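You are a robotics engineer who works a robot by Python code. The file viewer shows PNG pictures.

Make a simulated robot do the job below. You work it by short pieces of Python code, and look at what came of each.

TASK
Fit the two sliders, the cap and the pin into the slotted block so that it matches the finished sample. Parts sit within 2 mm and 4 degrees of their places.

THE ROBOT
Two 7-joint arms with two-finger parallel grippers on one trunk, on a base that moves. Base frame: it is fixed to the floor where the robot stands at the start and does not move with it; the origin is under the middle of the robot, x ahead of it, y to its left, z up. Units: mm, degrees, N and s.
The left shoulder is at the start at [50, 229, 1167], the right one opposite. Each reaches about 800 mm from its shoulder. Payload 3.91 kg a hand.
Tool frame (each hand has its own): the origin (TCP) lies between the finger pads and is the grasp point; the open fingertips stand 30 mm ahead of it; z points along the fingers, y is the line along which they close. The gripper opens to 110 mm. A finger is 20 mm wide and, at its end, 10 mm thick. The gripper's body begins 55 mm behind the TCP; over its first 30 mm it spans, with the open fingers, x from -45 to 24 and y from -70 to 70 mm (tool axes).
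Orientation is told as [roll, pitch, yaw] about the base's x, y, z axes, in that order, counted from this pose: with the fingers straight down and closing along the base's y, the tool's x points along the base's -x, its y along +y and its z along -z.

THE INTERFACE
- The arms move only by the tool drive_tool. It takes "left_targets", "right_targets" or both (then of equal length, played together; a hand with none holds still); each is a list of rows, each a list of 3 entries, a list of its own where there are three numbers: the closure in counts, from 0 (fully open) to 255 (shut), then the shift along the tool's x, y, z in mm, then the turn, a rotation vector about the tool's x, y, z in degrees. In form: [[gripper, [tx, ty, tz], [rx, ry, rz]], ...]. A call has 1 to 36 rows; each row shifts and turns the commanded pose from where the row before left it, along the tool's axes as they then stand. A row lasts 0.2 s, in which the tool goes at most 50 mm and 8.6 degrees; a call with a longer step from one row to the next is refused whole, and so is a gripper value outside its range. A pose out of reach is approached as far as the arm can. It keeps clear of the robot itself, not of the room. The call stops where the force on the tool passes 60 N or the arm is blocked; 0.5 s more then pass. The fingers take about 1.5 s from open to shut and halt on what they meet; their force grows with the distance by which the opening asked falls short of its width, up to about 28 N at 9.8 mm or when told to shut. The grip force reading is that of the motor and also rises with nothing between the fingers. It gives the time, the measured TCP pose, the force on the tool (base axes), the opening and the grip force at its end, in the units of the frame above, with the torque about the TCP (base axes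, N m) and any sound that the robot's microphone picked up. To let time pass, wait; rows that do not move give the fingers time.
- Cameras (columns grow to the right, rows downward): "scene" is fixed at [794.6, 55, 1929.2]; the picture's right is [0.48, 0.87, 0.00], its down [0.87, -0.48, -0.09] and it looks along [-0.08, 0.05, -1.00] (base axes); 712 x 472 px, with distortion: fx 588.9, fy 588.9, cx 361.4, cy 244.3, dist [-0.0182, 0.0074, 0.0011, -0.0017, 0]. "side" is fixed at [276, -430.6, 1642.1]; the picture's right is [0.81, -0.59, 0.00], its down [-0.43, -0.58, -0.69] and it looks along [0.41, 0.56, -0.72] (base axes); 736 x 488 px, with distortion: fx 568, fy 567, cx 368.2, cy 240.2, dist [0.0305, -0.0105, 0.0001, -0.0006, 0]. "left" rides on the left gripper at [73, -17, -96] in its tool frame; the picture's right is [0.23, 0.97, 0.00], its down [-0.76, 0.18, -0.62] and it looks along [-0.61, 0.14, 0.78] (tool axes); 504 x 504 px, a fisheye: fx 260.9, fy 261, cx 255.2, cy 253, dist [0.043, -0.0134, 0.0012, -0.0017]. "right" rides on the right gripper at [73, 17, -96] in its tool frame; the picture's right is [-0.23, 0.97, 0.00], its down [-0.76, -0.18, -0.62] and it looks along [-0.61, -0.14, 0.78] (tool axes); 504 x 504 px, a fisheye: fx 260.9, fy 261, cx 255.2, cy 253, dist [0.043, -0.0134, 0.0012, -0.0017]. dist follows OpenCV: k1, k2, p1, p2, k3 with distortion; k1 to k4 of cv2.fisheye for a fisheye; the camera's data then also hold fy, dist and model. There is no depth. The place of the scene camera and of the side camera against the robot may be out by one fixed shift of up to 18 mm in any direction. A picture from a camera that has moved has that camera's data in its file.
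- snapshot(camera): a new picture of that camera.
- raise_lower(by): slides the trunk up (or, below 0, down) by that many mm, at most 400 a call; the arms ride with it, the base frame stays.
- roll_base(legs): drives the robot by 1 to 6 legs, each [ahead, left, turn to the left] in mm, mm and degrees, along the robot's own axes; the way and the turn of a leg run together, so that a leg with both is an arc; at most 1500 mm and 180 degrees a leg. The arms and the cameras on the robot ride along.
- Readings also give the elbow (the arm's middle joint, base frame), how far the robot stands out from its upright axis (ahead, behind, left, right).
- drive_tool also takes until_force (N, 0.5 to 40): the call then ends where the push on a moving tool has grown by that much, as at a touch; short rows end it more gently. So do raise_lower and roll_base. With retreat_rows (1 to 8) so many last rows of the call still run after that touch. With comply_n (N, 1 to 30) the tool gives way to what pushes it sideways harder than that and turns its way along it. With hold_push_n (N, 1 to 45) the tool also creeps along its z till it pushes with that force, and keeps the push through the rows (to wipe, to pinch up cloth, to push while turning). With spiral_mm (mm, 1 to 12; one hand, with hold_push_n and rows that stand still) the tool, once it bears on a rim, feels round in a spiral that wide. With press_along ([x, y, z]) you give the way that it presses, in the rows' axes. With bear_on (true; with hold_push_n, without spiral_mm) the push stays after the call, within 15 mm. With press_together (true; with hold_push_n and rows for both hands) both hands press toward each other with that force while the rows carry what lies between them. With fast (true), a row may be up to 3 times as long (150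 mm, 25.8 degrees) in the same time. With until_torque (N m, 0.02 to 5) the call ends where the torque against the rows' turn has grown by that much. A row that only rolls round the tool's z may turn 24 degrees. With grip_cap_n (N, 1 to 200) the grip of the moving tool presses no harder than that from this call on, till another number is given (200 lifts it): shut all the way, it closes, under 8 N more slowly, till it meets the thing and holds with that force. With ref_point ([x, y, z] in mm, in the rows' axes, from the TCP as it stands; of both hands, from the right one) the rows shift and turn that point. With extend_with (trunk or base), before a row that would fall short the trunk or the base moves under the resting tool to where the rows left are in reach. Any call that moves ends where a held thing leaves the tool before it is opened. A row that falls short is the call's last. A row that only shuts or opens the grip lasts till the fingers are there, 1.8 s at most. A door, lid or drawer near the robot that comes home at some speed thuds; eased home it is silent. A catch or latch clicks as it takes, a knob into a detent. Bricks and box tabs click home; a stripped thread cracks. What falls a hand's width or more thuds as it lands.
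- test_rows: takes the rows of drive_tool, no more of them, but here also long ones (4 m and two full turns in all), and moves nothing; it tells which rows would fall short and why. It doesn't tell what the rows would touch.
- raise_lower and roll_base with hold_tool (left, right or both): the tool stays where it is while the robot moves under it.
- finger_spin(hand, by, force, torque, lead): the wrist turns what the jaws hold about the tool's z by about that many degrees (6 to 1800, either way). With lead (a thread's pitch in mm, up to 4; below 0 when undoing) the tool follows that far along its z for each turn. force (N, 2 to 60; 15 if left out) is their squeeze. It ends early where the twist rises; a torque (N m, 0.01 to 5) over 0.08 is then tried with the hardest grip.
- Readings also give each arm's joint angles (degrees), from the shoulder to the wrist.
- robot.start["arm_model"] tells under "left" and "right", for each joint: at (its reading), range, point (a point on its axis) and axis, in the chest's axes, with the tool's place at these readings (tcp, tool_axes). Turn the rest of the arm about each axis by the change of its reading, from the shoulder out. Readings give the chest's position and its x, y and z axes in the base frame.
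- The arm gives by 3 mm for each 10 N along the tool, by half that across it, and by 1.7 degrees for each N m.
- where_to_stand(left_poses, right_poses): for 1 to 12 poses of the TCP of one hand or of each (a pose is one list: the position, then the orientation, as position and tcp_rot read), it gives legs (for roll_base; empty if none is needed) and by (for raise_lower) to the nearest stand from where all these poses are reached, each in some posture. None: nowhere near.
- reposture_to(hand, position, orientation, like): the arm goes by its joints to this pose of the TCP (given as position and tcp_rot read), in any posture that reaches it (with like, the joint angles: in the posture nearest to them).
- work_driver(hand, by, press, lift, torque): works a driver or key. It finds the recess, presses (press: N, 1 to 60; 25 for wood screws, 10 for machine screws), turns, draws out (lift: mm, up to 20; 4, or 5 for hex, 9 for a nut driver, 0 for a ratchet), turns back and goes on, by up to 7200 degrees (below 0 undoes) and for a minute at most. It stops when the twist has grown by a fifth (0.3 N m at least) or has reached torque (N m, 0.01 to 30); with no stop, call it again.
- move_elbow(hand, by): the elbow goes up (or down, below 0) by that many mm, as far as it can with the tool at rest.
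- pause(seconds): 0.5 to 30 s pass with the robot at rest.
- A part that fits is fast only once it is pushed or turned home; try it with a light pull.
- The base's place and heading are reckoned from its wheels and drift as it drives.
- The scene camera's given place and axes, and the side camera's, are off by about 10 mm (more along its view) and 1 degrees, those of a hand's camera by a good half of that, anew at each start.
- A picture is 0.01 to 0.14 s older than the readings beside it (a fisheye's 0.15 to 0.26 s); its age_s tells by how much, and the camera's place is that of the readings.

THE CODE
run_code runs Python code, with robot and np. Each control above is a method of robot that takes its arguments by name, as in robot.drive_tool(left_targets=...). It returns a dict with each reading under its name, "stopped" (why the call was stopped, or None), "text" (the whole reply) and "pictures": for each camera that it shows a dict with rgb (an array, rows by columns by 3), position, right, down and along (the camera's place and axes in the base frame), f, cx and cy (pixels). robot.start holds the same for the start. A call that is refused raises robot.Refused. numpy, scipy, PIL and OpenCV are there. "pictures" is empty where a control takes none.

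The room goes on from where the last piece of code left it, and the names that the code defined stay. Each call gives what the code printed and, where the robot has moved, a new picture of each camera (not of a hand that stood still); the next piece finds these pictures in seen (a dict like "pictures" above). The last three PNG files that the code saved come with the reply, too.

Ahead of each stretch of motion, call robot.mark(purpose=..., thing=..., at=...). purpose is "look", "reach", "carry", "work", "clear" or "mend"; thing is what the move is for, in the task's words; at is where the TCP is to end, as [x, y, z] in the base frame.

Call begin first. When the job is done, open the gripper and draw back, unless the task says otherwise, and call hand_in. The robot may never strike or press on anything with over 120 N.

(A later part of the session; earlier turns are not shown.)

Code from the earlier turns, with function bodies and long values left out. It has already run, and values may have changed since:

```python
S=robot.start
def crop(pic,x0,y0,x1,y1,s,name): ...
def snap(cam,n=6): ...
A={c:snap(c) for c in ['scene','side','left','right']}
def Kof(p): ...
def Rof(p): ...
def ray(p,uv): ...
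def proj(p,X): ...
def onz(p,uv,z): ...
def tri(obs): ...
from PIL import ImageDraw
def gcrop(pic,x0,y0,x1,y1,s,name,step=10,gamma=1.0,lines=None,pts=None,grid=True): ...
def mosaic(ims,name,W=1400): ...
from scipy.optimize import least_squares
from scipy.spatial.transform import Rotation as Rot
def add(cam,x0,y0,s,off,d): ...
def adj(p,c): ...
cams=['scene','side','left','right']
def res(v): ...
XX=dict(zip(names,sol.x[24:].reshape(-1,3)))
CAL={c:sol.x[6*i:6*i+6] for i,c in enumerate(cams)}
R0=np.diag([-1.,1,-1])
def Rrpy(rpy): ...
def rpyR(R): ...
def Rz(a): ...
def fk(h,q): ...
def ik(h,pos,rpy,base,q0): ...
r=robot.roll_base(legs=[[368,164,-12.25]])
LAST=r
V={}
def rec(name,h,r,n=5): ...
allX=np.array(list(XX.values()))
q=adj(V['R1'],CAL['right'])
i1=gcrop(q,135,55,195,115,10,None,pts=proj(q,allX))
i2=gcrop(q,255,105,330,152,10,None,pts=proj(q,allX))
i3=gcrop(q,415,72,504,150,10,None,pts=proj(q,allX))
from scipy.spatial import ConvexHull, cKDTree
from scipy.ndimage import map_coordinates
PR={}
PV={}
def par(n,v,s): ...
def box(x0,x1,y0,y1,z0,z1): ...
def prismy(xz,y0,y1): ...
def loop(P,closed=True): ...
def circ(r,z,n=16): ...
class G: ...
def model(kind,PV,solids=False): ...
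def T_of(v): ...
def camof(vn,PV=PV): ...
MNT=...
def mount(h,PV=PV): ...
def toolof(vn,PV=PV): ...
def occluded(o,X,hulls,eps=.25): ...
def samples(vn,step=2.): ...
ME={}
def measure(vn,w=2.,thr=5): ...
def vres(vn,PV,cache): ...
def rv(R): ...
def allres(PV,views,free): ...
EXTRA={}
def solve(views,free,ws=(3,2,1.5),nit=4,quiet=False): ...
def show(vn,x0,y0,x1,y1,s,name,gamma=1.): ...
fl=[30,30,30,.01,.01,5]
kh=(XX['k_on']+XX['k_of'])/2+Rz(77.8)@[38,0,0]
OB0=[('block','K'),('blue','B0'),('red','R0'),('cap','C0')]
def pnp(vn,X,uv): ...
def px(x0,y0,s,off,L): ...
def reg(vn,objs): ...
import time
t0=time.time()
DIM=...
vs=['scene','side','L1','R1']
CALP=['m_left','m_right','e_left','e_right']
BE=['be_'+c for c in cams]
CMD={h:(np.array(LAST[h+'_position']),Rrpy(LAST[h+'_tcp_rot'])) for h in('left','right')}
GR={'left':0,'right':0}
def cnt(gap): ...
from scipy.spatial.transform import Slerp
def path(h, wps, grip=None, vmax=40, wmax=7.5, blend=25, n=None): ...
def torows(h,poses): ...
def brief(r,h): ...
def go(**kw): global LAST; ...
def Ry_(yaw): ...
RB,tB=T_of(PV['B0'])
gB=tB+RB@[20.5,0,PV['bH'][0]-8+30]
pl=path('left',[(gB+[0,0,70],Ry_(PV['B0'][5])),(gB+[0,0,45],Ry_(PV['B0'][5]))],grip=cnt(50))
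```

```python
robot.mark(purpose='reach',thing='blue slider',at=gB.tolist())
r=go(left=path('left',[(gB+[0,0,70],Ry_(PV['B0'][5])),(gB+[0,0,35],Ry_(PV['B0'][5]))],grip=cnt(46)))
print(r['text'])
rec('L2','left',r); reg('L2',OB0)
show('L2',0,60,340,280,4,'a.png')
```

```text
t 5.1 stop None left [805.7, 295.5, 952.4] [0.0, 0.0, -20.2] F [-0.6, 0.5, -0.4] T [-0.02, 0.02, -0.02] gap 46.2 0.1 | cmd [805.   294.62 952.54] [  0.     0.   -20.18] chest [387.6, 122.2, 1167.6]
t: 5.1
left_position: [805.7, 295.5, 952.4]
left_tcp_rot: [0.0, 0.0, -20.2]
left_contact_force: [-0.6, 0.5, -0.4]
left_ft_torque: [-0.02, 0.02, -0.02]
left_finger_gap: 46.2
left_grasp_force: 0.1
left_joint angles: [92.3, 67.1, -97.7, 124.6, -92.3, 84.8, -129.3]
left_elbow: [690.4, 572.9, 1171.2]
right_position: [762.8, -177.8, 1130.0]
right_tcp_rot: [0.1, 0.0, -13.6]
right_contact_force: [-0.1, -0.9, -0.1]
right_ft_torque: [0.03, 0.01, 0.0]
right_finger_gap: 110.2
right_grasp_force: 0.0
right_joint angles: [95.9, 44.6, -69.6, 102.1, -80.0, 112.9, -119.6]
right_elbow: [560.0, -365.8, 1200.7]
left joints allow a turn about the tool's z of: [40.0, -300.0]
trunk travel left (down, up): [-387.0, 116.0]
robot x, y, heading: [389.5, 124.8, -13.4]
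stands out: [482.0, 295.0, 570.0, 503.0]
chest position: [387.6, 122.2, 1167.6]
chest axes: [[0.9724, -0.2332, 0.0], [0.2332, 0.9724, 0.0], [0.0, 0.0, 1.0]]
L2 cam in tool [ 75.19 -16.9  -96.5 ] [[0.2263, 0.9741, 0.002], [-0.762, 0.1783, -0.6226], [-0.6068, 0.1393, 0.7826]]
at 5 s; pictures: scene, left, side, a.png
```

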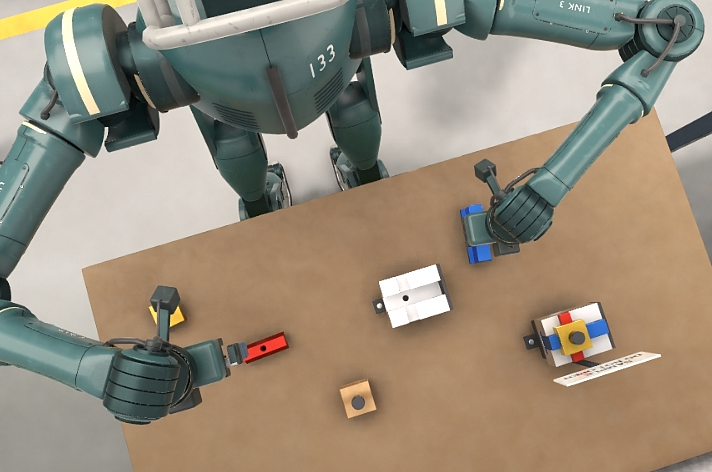

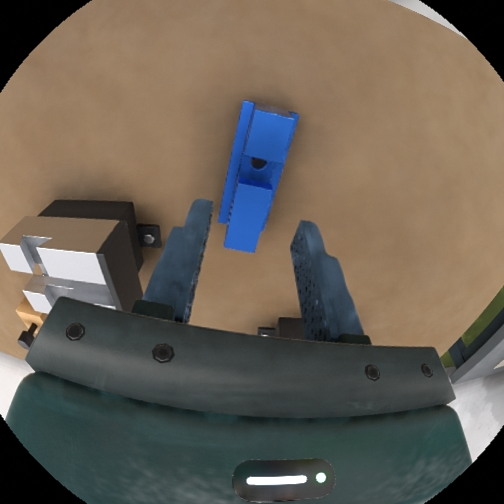

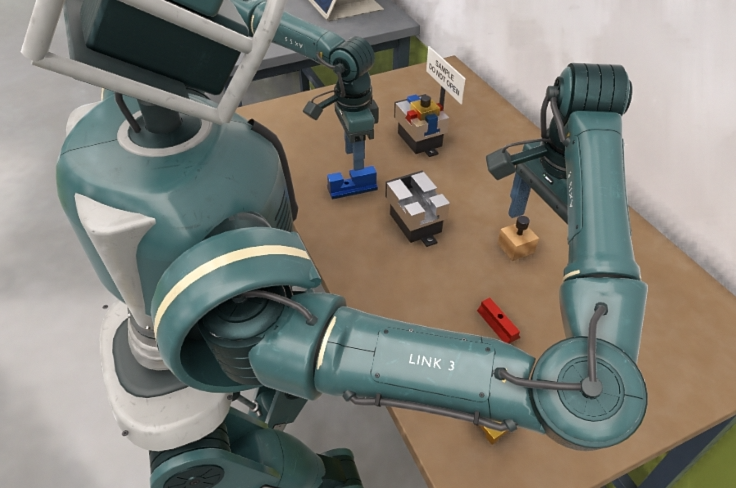

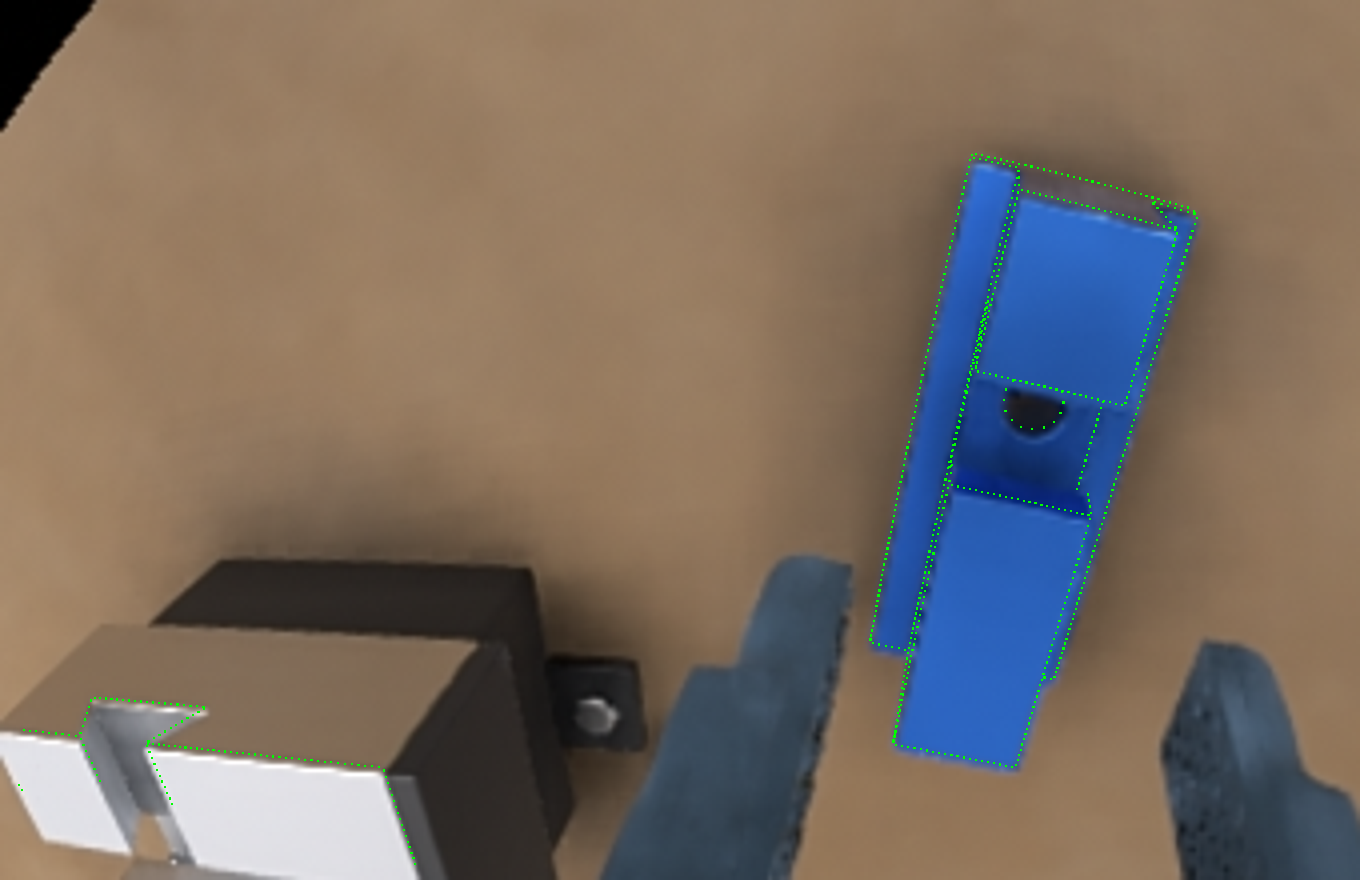

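```python
V['L2']['old']=True; solve(['L2'],['v_L2'],ws=(4,3,2),quiet=True); V['L2']['old']=False
vs=['scene','side','L1','R1','L2']
solve(vs,DIM+BE+CALP+['K','B0','R0','C0']+['v_'+v for v in vs],ws=(1.5,1.5),nit=12)
def toolcam(vn):
    t,Rm=mount(V[vn]['hand']); q=dict(V[vn]); q['position']=t; q['right'],q['down'],q['along']=Rm; return q
def fingl(vn):
    q=toolcam(vn); g=q['gap']/2; L=[]
    for s in(1,-1):
        L+=[proj(q,[(10,s*g,-10),(10,s*g,30),(-10,s*g,30),(-10,s*g,-10)]),proj(q,[(10,s*g,30),(10,s*(g+10),30),(10,s*(g+10),0)])]
    return L
print(mosaic([gcrop(V['L2'],165,190,225,250,11,None,lines=fingl('L2'),gamma=.7),gcrop(V['L2'],280,210,340,270,11,None,lines=fingl('L2'),gamma=.7),gcrop(V['L1'],105,180,165,240,11,None,lines=fingl('L1'),gamma=.7),gcrop(A['left'],330,222,390,282,11,None,lines=fingl('L1'),gamma=.7)],'a.png'))
gcrop(V['L2'],205,90,310,260,8,'b.png',grid=False)
sd=snap('side'); q=adj(sd,PV['v_side']); Rt,tt=toolof('L2')
gcrop(sd,325,125,395,200,14,'c.png',grid=False,lines=[proj(q,np.array([(10,y,0),(10,y,30),(-10,y,30),(-10,y,0)])@Rt.T+tt) for y in(-33.1,23.1)])
```

```text
scene 315 med 0.08; side 347 med 0.07; L1 309 med 0.09; R1 198 med 0.06; L2 300 med 0.11; 
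kx0=-37.92(0.21) kx1=61.96(0.24) khw=39.95(0.15) ksw=12.05(0.11) kfw=19.50(1.50) kD=32.16(0.39) kfh=8.00(1.50) kdw=9.19(0.13) kdbw=16.51(0.89) kdd=12.42(0.28) bx0=-37.57(0.23) bx1=61.81(0.34) bw=11.59(0.10) bfw=19.67(0.11) bfh=8.15(0.53) bH=41.14(0.48) bnw=9.36(0.11) bnbw=16.00(1.50) bnz=19.13(0.62) bnz2=31.00(1.50) rl=39.83(0.25) rw=8.74(0.17) rbw=15.49(0.18) rh1=11.06(0.70) rH=21.26(0.49) cw=23.64(0.16) cH=19.73(0.68) cg1=12.50(1.50) cg2=9.50(1.50) cgh=10.50(1.50) hr=5.22(0.14) khr=4.99(0.22) be_scene=-0.13(0.13) be_side=-0.36(0.13) be_left=-0.24(0.17) be_right=-0.37(0.15) 
 m_left [ 1.29  0.3  -0.09 -0.13  0.25 -0.45] +- [1.91 1.84 1.77 0.13 0.17 0.22]
 m_right [-1.7   0.86  0.68 -0.18  0.05  0.54] +- [1.95 1.88 1.79 0.19 0.25 0.23]
 e_left [-0.23  0.26 -0.33 -0.21  0.18 -0.45] +- [1.93 1.86 1.78 0.13 0.17 0.22]
 e_right [-1.1   0.68 -1.7  -0.2   0.11  0.62] +- [1.98 1.91 1.81 0.2  0.25 0.23]
 K [833.39 125.82 934.08   0.     0.    77.21] +- [1.81 1.77 1.87 0.01 0.01 0.23]
 B0 [787.78 301.45 854.67   0.     0.   -20.23] +- [1.91 1.85 2.03 0.01 0.01 0.23]
 R0 [ 786.95 -131.    854.66    0.      0.    -99.1 ] +- [2.09 1.87 2.03 0.01 0.01 0.3 ]
 C0 [ 650.5  -248.72  854.67   -0.     -0.     85.72] +- [2.31 2.11 2.03 0.01 0.01 0.45]
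 v_scene [  4.65 -15.07 -14.39   1.08   0.05  -0.66] +- [4.89 4.02 2.7  0.21 0.27 0.21]
 v_side [ -2.82 -13.48  -1.99   0.24   0.06  -1.32] +- [4.49 3.36 4.93 0.17 0.27 0.22]
 v_L1 [0.11 0.29 0.7  0.24 0.1  0.43] +- [1.92 1.84 1.75 0.09 0.14 0.21]
 v_R1 [ 1.26  0.41  1.74  0.23  0.06 -0.65] +- [1.93 1.85 1.75 0.17 0.23 0.21]
 v_L2 [ 0.49  0.06 -0.03  0.28  0.13  0.48] +- [1.94 1.84 1.8  0.12 0.17 0.21]
[(0, 0), (660, 0), (0, 660), (660, 660)]
at 5 s; pictures: a.png, b.png, c.png
```

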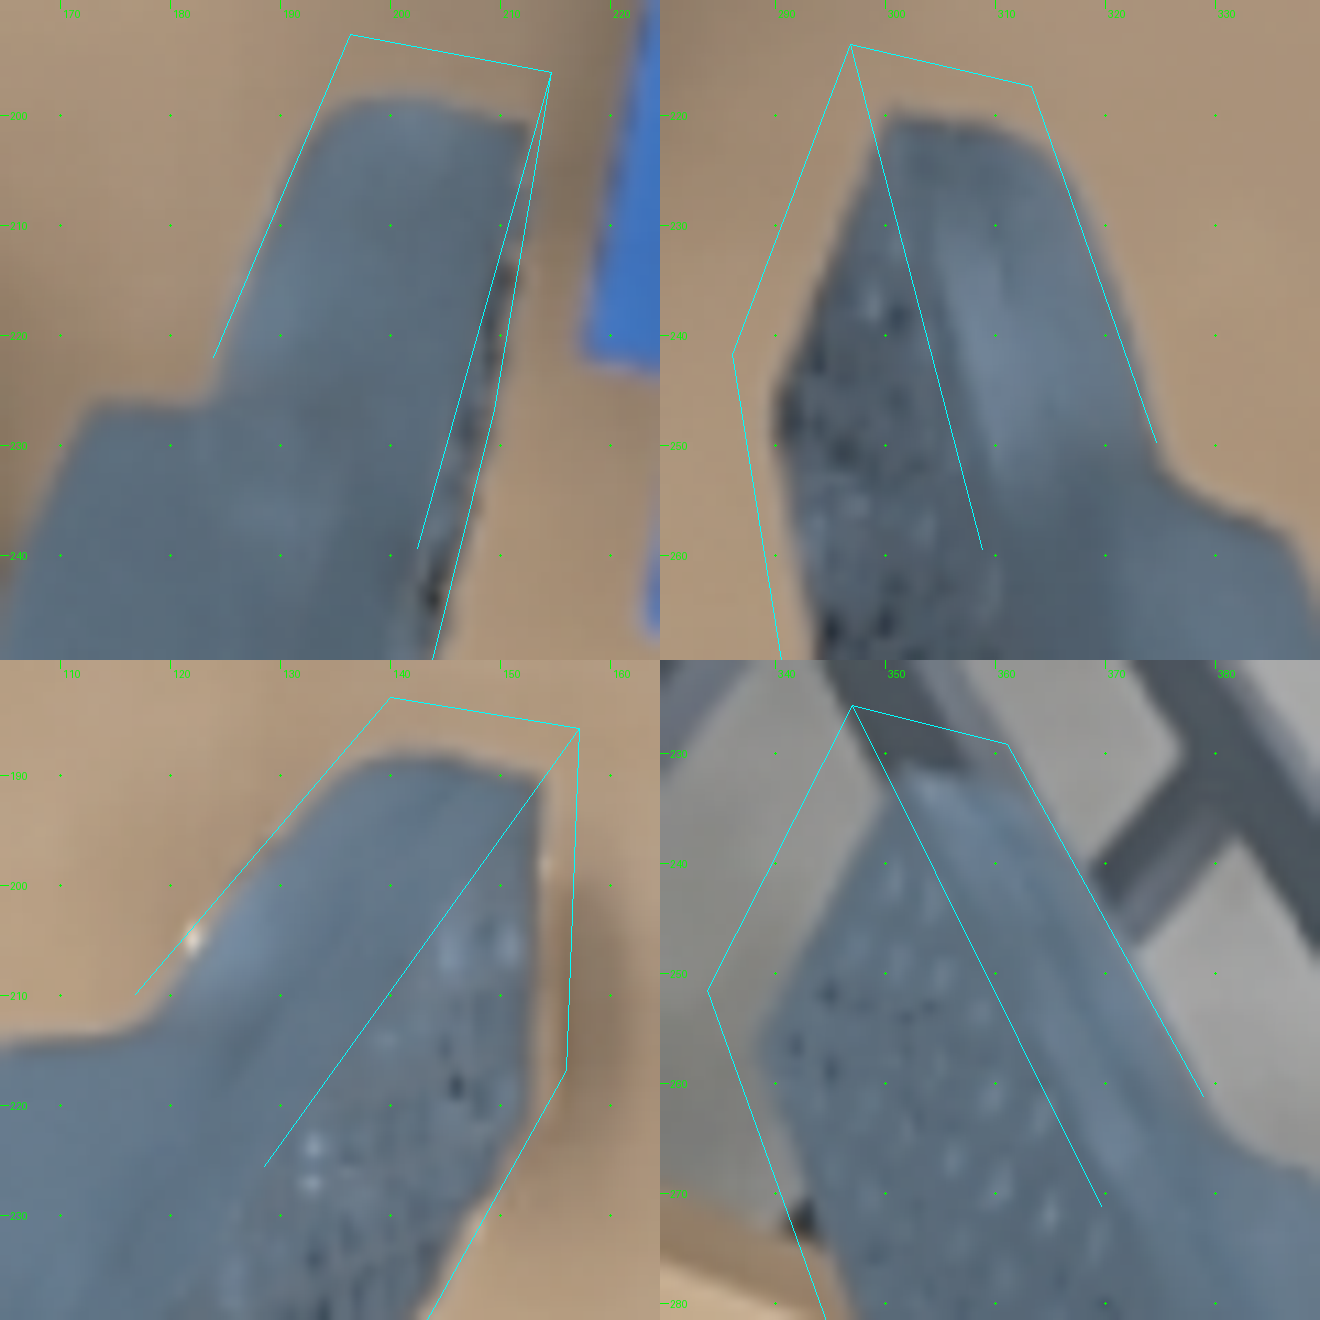

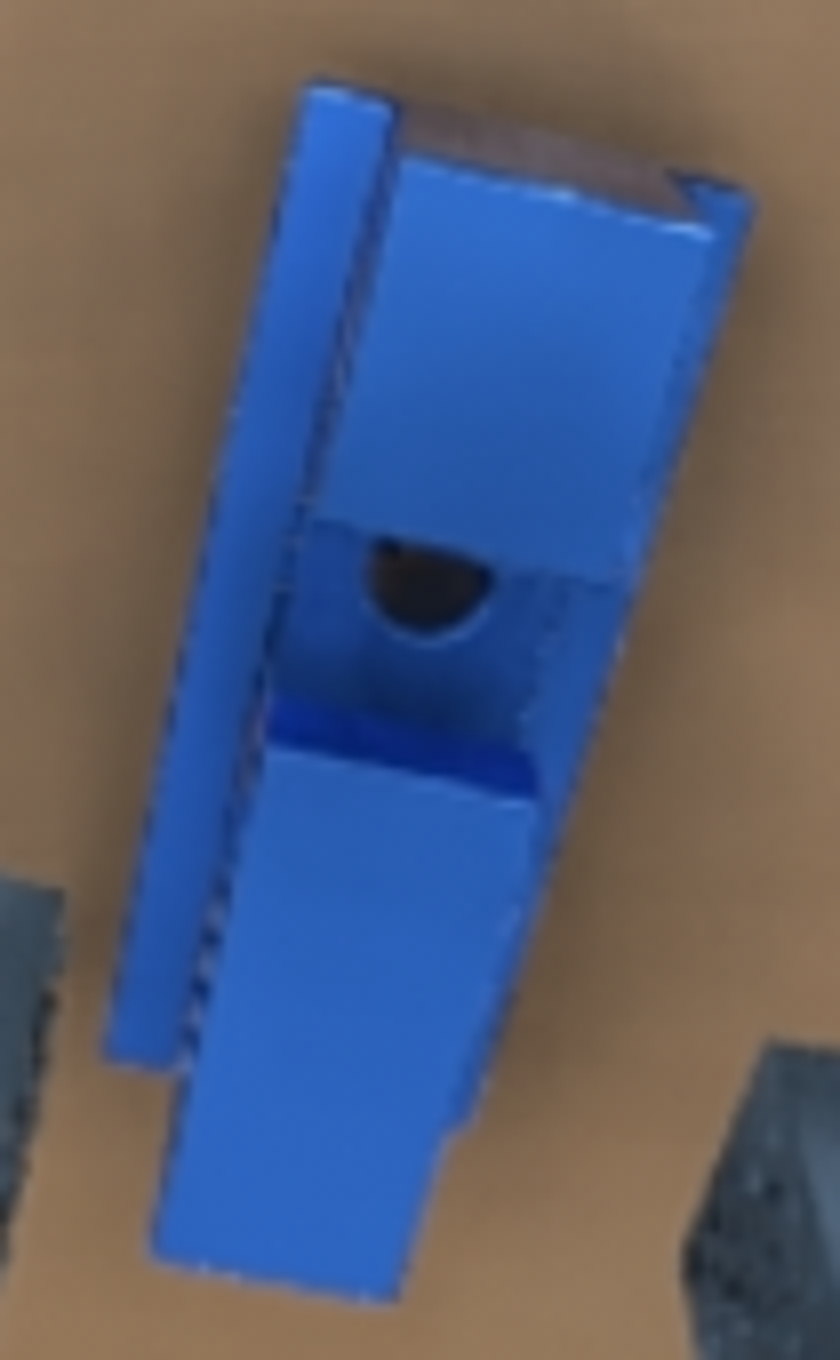

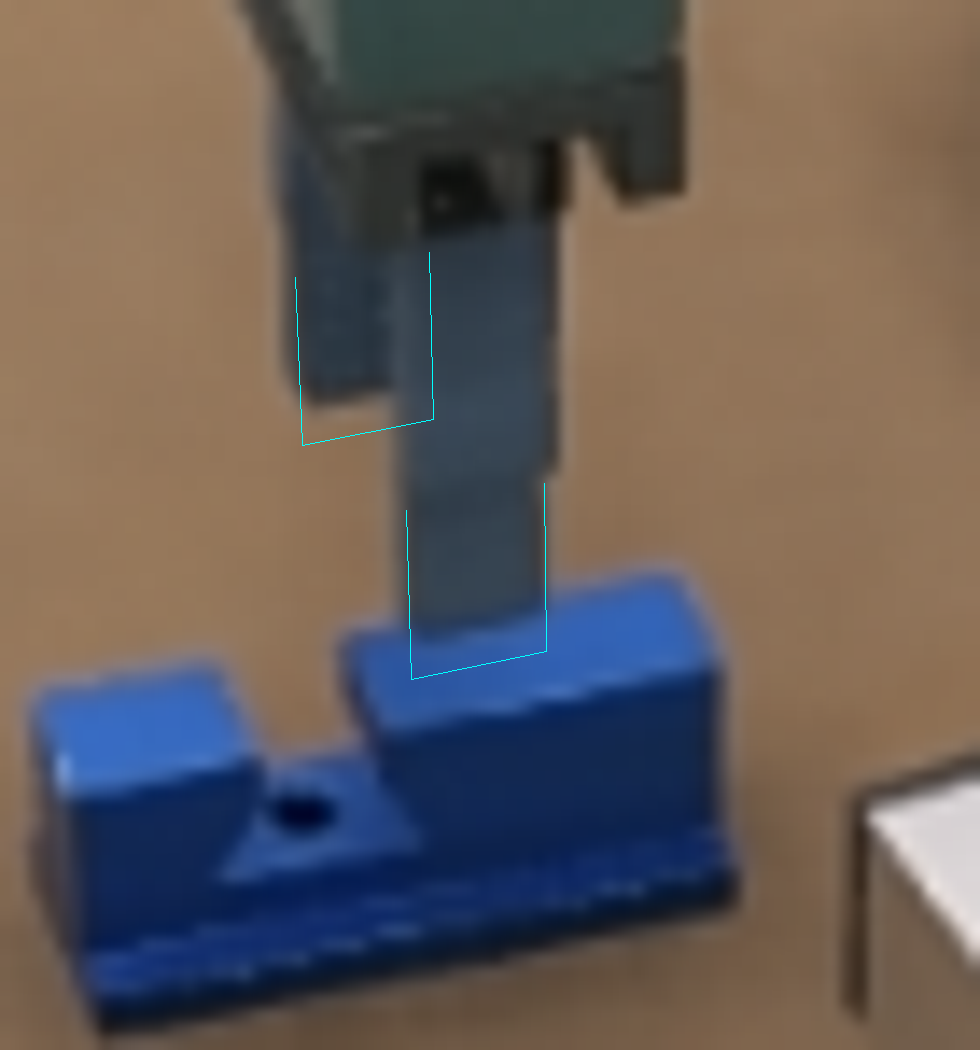

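```python
FO={'left':[]}
def addf(h,gap,x0,y0,s,off,L):
    for sx,sy,X,Y in L: FO.setdefault(h,[]).append((sx,sy,gap,*px(x0,y0,s,off,[(X,Y)])[0]))
addf('left',46.2,165,190,11,(0,0),[(1,-1,528,121)])
addf('left',46.2,280,210,11,(660,0),[(1,1,890,102),(-1,1,768,412)])
addf('left',110.1,105,180,11,(0,660),[(1,-1,546,775),(-1,-1,528,1112)])
addf('left',110.1,330,222,11,(660,660),[(1,1,897,762),(-1,1,751,1050)])
par('fw',10,.7); par('fg',0,.4)
def fres(P,h):
    F=np.array(FO[h]); t,Rm=mount(h,P); q=dict(A[h]); q['position']=t; q['right'],q['down'],q['along']=Rm
    X=np.c_[F[:,0]*P['fw'][0],F[:,1]*(F[:,2]/2+P['fg'][0]),np.full(len(F),30.)]
    return ((proj(q,X)-F[:,3:5])/.4).ravel()
EXTRA['fl']=lambda P:fres(P,'left')
for h in('left','right'):
    PR['m_'+h]=(np.zeros(6),np.array([5,5,5,.6,.6,.6])); PR['e_'+h]=(np.zeros(6),np.array([15,15,15,2,2,2.]))
CALP=['m_left','m_right','e_left','e_right','fw','fg']
solve(vs,DIM+BE+CALP+['K','B0','R0','C0']+['v_'+v for v in vs],ws=(1.5,1.5),nit=12)
print(fres(PV,'left')*.4)
q=adj(sd,PV['v_side']); Rt,tt=toolof('L2'); print(tt,rpyR(Rt))
RB,tB=T_of(PV['B0']); print('tcp in blue frame',RB.T@(tt-tB))
gcrop(sd,325,125,395,200,14,'c.png',grid=False,lines=[proj(q,np.array([(10,y,0),(10,y,30),(-10,y,30),(-10,y,0)])@Rt.T+tt) for y in(-33.1,23.1)])
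```

```text
scene 315 med 0.08; side 348 med 0.07; L1 309 med 0.1; R1 198 med 0.06; L2 358 med 0.1; 
kx0=-37.92(0.21) kx1=61.97(0.24) khw=39.94(0.15) ksw=12.05(0.10) kfw=19.50(1.50) kD=32.13(0.32) kfh=8.00(1.50) kdw=9.17(0.12) kdbw=16.52(0.90) kdd=12.45(0.28) bx0=-37.57(0.23) bx1=61.75(0.33) bw=11.59(0.10) bfw=19.67(0.11) bfh=8.14(0.53) bH=41.14(0.48) bnw=9.35(0.11) bnbw=16.00(1.50) bnz=19.11(0.62) bnz2=31.00(1.50) rl=39.85(0.25) rw=8.74(0.17) rbw=15.49(0.18) rh1=11.06(0.70) rH=21.25(0.49) cw=23.65(0.16) cH=19.85(0.69) cg1=12.50(1.50) cg2=9.50(1.50) cgh=10.50(1.50) hr=5.21(0.13) khr=4.98(0.22) be_scene=-0.12(0.13) be_side=-0.35(0.13) be_left=-0.24(0.16) be_right=-0.37(0.15) 
 m_left [ 1.02 -0.22  4.95 -0.13  0.32 -0.48] +- [0.5  0.4  0.63 0.12 0.16 0.13]
 m_right [-2.48  0.74  5.43 -0.13  0.16  0.54] +- [2.   1.73 1.31 0.2  0.28 0.19]
 e_left [-0.52 -0.23  4.65 -0.22  0.25 -0.48] +- [0.76 0.7  0.85 0.12 0.16 0.17]
 e_right [-1.87  0.54  3.06 -0.16  0.22  0.63] +- [2.03 1.75 1.32 0.21 0.29 0.2 ]fw=9.80(0.11) fg=0.79(0.21) 
 K [833.35 125.39 929.     0.     0.    77.23] +- [0.77 0.59 0.94 0.01 0.01 0.17]
 B0 [787.65 300.98 849.64   0.     0.   -20.21] +- [0.69 0.52 1.19 0.01 0.01 0.17]
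 R0 [ 786.93 -131.42  849.64    0.      0.    -99.08] +- [1.25 1.23 1.19 0.01 0.01 0.27]
 C0 [ 650.5  -249.24  849.64   -0.     -0.     85.74] +- [1.55 1.64 1.2  0.01 0.01 0.43]
 v_scene [  5.32 -15.19 -19.39   1.06   0.09  -0.65] +- [4.73 3.66 2.5  0.21 0.27 0.15]
 v_side [ -2.3  -14.07  -6.62   0.23   0.09  -1.3 ] +- [4.28 3.03 4.86 0.17 0.27 0.17]
 v_L1 [ 0.33 -0.25 -4.3   0.25  0.15  0.45] +- [0.75 0.64 0.79 0.09 0.14 0.14]
 v_R1 [ 1.95  0.09 -3.07  0.21  0.17 -0.63] +- [1.92 1.67 1.18 0.18 0.26 0.16]
 v_L2 [ 0.54 -0.51 -5.01  0.31  0.19  0.51] +- [0.64 0.55 0.79 0.1  0.17 0.15]
[ 0.28 -0.04 -0.19  0.1  -0.13 -0.08 -0.43 -0.23  0.38  0.26  0.18  0.24 -0.09 -0.31]
[805.2  295.63 952.81] [ -0.04   0.02 -20.21]
tcp in blue frame [ 18.31   1.04 103.17]
at 5 s; pictures: c.png
```

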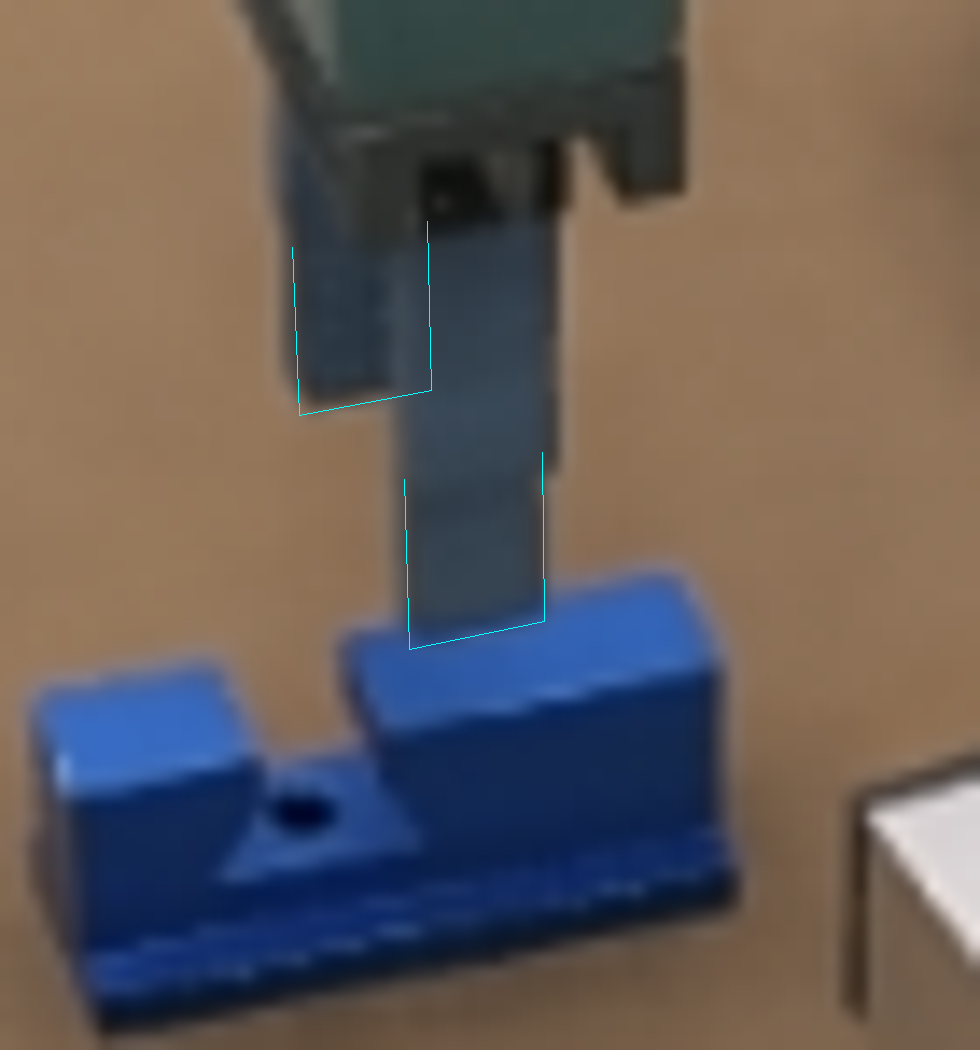

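```python
tgt=CMD['left'][0]+RB@(np.array([19,0,63.4])-RB.T@(tt-tB))
robot.mark(purpose='reach',thing='blue slider',at=tgt.tolist())
pl=path('left',[(tgt,CMD['left'][1])],n=4)
pl.append((tgt,CMD['left'][1],255))
r=go(left=pl)
par('B1',PV['B0'],[3,3,.5,.5,.5,2])
rec('L3','left',r); reg('L3',[('block','K'),('blue','B1')])
V['L3']['old']=True; solve(['L3'],['v_L3'],ws=(3,2),quiet=True); V['L3']['old']=False
vs=['scene','side','L1','R1','L2','L3']; OP=['K','B0','R0','C0','B1']
def solveall(quiet=False): solve(vs,DIM+BE+CALP+OP+['v_'+v for v in vs],ws=(1.5,1.5),nit=10,quiet=quiet)
solveall()
def inframe(vn,key):
    Rt,tt=toolof(vn); R,t=T_of(PV[key]); return R.T@(tt-t),rpyR(R.T@Rt)
print(inframe('L3','B1'))
show('L3',170,95,340,300,6,'a.png')
sd=snap('side'); gcrop(sd,325,135,395,205,14,'c.png',grid=False)
```

```text
t 6.9 stop None left [804.1, 293.5, 912.9] [0.0, 0.1, -20.2] F [0.7, -0.9, 0.0] T [0.03, -0.01, -0.01] gap 23.3 28.0 | cmd [805.28 293.41 912.78] [  0.     0.   -20.18] chest [387.6, 122.2, 1167.5]
L3 cam in tool [ 72.75 -16.16 -95.47] [[0.2287, 0.9735, 0.0025], [-0.7604, 0.1802, -0.624], [-0.6079, 0.1407, 0.7814]]
scene 301 med 0.08; side 348 med 0.07; L1 315 med 0.09; R1 198 med 0.06; L2 362 med 0.1; L3 229 med 0.16; 
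kx0=-37.96(0.20) kx1=62.03(0.23) khw=39.99(0.15) ksw=12.04(0.10) kfw=19.50(1.50) kD=32.18(0.31) kfh=8.00(1.50) kdw=9.15(0.12) kdbw=16.54(0.90) kdd=12.47(0.27) bx0=-37.70(0.18) bx1=61.85(0.30) bw=11.58(0.07) bfw=19.73(0.09) bfh=8.21(0.51) bH=41.16(0.44) bnw=9.29(0.08) bnbw=16.00(1.50) bnz=19.07(0.54) bnz2=31.00(1.50) rl=39.88(0.24) rw=8.75(0.17) rbw=15.49(0.18) rh1=11.12(0.70) rH=21.29(0.47) cw=23.68(0.15) cH=19.84(0.69) cg1=12.50(1.50) cg2=9.50(1.50) cgh=10.50(1.50) hr=5.18(0.13) khr=4.94(0.22) be_scene=-0.10(0.13) be_side=-0.34(0.12) be_left=-0.18(0.16) be_right=-0.34(0.14) 
 m_left [ 0.9  -0.23  5.09 -0.14  0.34 -0.48] +- [0.45 0.38 0.55 0.11 0.15 0.12]
 m_right [-2.17  0.41  5.62 -0.14  0.16  0.56] +- [1.98 1.68 1.27 0.2  0.28 0.19]
 e_left [-0.06 -0.48  4.75 -0.25  0.3  -0.45] +- [0.65 0.6  0.67 0.11 0.16 0.15]
 e_right [-1.56  0.2   3.26 -0.17  0.21  0.65] +- [2.01 1.69 1.27 0.21 0.29 0.2 ]fw=9.78(0.11) fg=0.74(0.18) 
 K [833.15 125.27 928.63   0.     0.    77.2 ] +- [0.68 0.55 0.73 0.01 0.01 0.17]
 B0 [787.55 301.07 849.08   0.     0.   -20.23] +- [0.6  0.49 0.83 0.01 0.01 0.17]
 R0 [ 786.64 -131.69  849.08    0.      0.    -99.1 ] +- [1.18 1.13 0.83 0.01 0.01 0.26]
 C0 [ 650.04 -249.56  849.08   -0.      0.     85.71] +- [1.51 1.52 0.83 0.01 0.01 0.43]
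 B1 [787.42 300.18 849.74  -0.18  -0.05 -20.34] +- [0.63 0.53 0.45 0.2  0.24 0.19]
 v_scene [  4.74 -15.53 -19.07   1.07   0.07  -0.67] +- [4.73 3.63 2.47 0.2  0.27 0.15]
 v_side [ -3.34 -14.07  -6.08   0.21   0.1   -1.34] +- [4.21 2.98 4.75 0.16 0.27 0.17]
 v_L1 [ 0.16 -0.4  -4.42  0.27  0.16  0.44] +- [0.71 0.6  0.71 0.08 0.13 0.14]
 v_R1 [ 1.56 -0.16 -3.27  0.21  0.17 -0.65] +- [1.91 1.61 1.13 0.18 0.26 0.16]
 v_L2 [ 0.31 -0.52 -5.11  0.35  0.21  0.5 ] +- [0.59 0.52 0.66 0.1  0.16 0.15]
 v_L3 [-0.77 -0.49 -4.73  0.37  0.25  0.41] +- [0.67 0.59 0.61 0.13 0.17 0.15]
(array([18.63, -0.3 , 62.99]), array([0.16, 0.13, 0.17]))
at 7 s; pictures: scene, left, side, a.png, c.png
```

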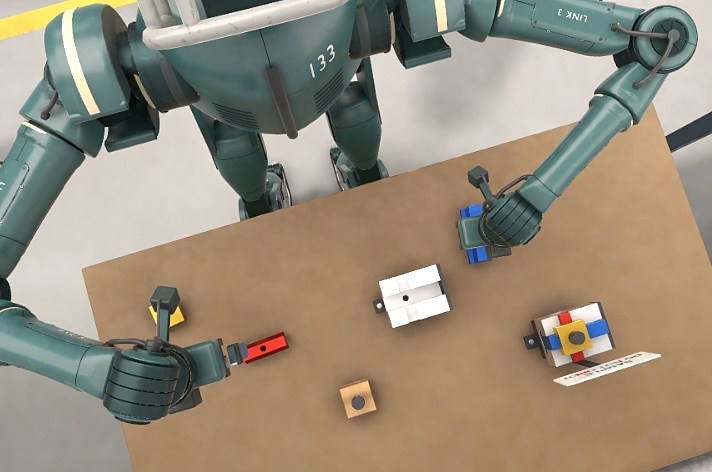

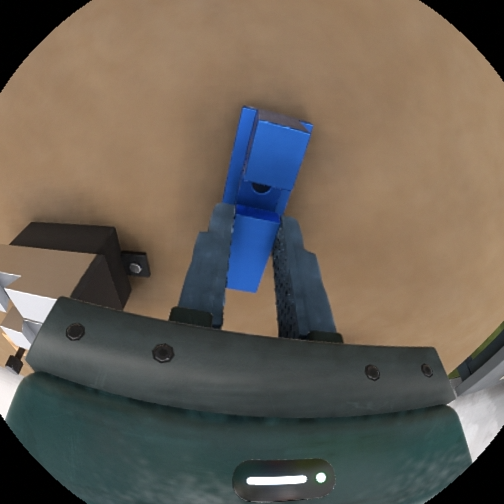

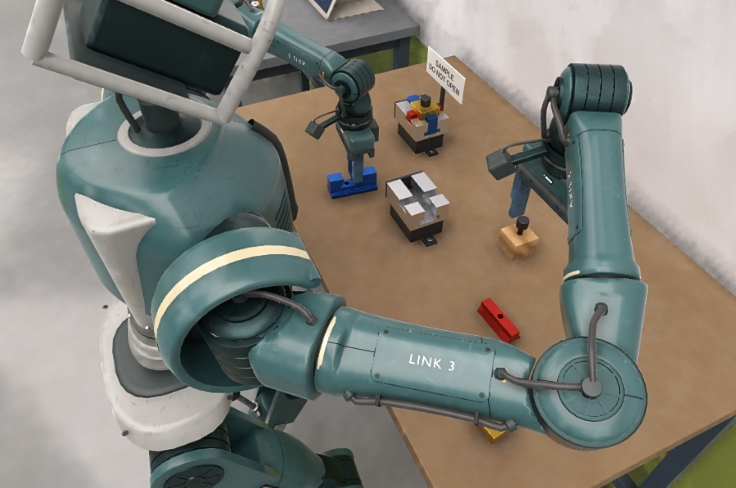

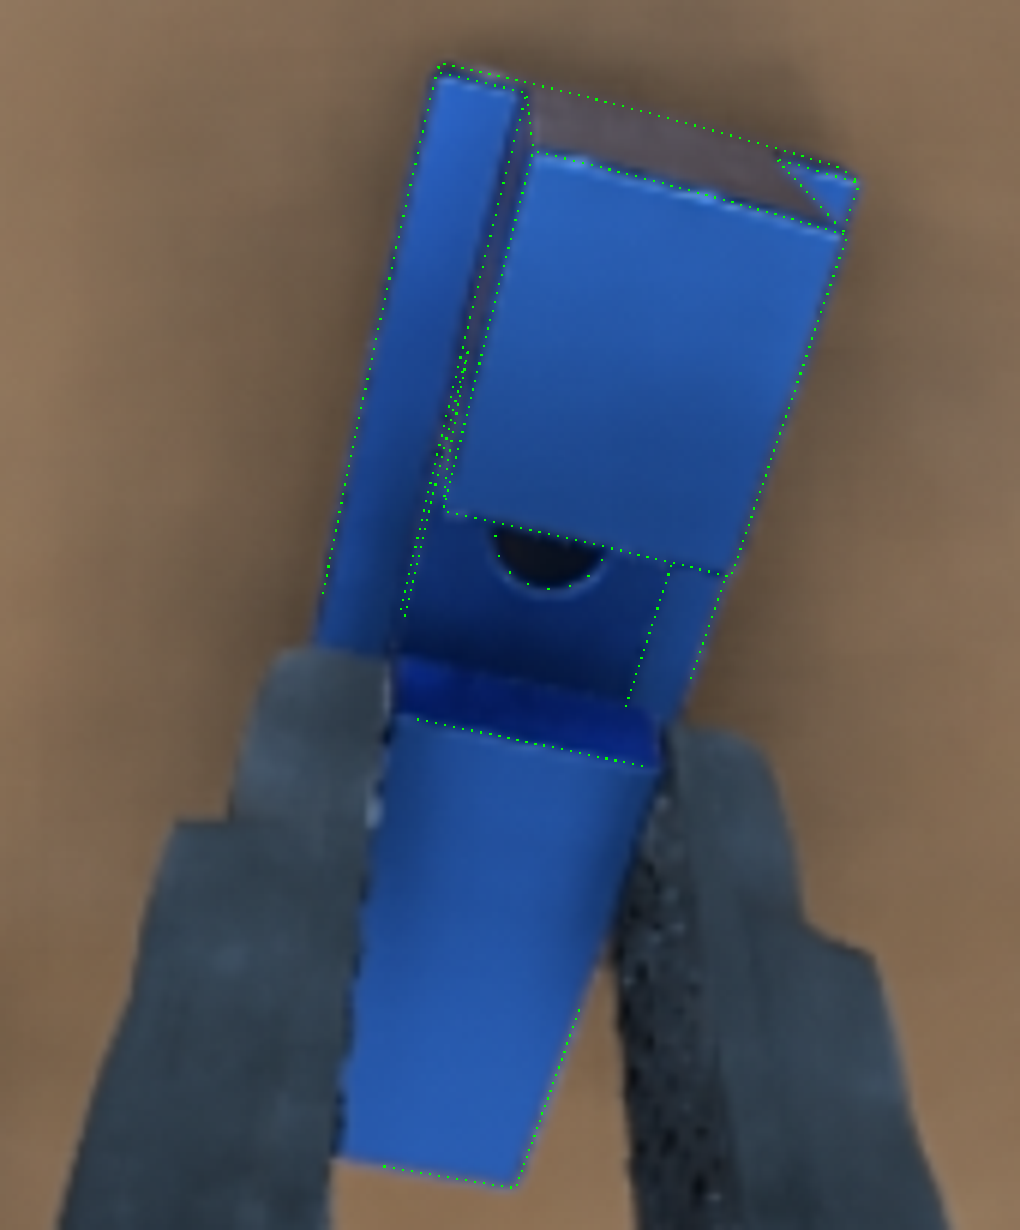

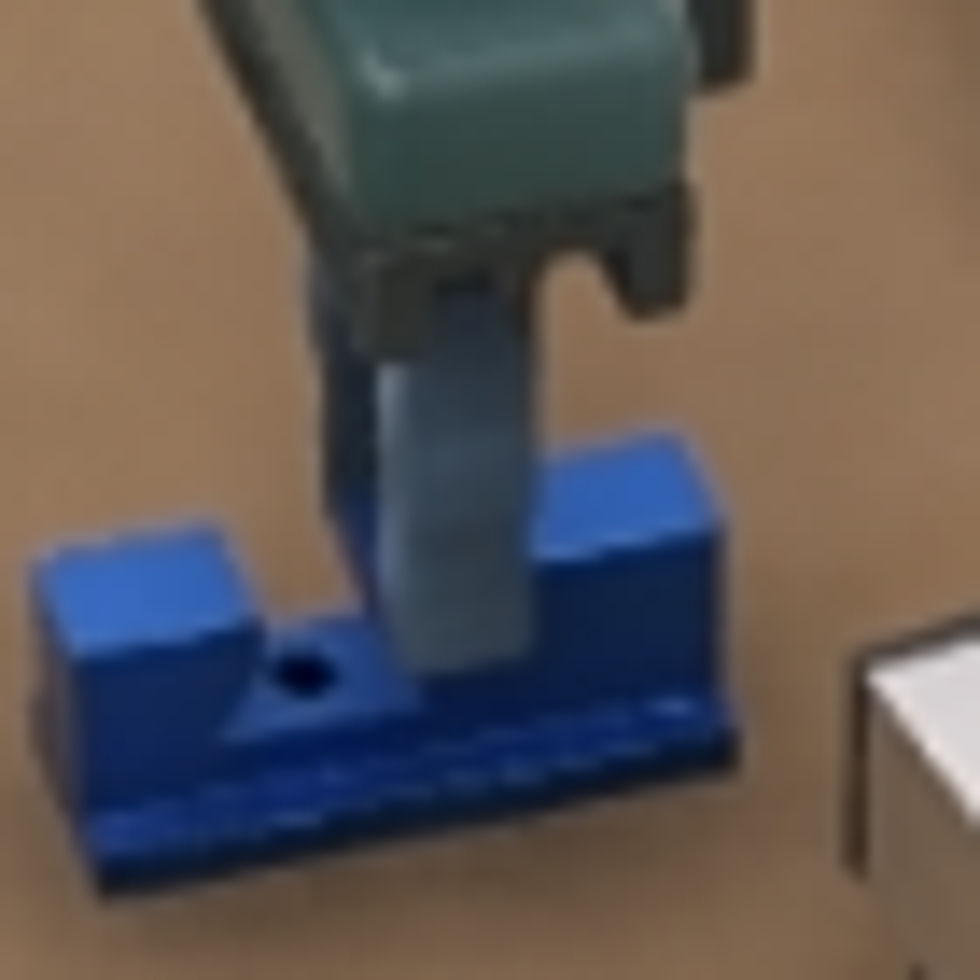

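```python
RK,tK=T_of(PV['K']); gb=inframe('L3','B1')[0]
pre=tK+RK@(np.array([-38-22-62,0,-PV['kD'][0]+.4])+gb); Rin=Ry_(PV['K'][5]+.1)
p0=CMD['left'][0]
pl=path('left',[(p0+[0,0,25],CMD['left'][1]),(np.r_[p0[:2]+[0,-25],1018],Ry_(-5)),(np.r_[pre[:2],1018],Rin),(pre,Rin)],vmax=36,wmax=7)
pr=path('right',[(CMD['right'][0]+[0,-65,0],CMD['right'][1])],grip=cnt(44),n=7); pr+=[pr[-1]]*(len(pl)-7)
print(len(pl),pre); t=robot.test_rows(left_targets=torows('left',pl),right_targets=torows('right',pr))['text']; print(t)
if 'every row' in t:
    robot.mark(purpose='carry',thing='blue slider',at=pre.tolist())
    r=go(left=pl,right=pr)
    def held(key,vn,g,dyaw=0):
        Rt,tt=toolof(vn); R=Rt@R0@Rz(dyaw); par(key,np.r_[tt-R@g,Rot.from_matrix(R).as_euler('xyz',degrees=True)],[5,5,5,4,4,4])
    rec('L4','left',r); reg('L4',[('block','K'),('blue','B2'),('red','R0')]); held('B2','L4',gb)
    rec('R2','right',r); reg('R2',[('red','R0'),('cap','C0')])
    show('L4',130,95,350,335,6,'a.png')
```

```text
19 [810.55  24.4  959.84]
every row is in reach
t 11.2 stop None left [812.6, 25.3, 961.6] [0.0, 0.0, 77.4] F [0.1, -0.1, -1.7] T [0.01, 0.0, 0.01] gap 23.3 27.8 | cmd [810.55  24.4  959.84] [ 0.   0.  77.3] chest [387.7, 122.1, 1167.1]
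t 11.2 stop None right [762.6, -241.4, 1128.5] [0.1, 0.1, -13.6] F [1.8, 0.1, 0.0] T [-0.01, 0.01, -0.02] gap 43.7 0.1 | cmd [ 762.6 -242.8 1129.9] [  0.1   0.  -13.6] chest [387.7, 122.1, 1167.1]
L4 cam in tool [ 72.03 -15.59 -95.7 ] [[0.2256, 0.9742, -0.0024], [-0.7636, 0.1753, -0.6214], [-0.6049, 0.1421, 0.7835]]
R2 cam in tool [ 70.78  17.34 -94.35] [[-0.2274, 0.9738, 0.0002], [-0.7618, -0.1777, -0.6229], [-0.6066, -0.1418, 0.7823]]
at 11 s; pictures: scene, right, left, side, a.png
```

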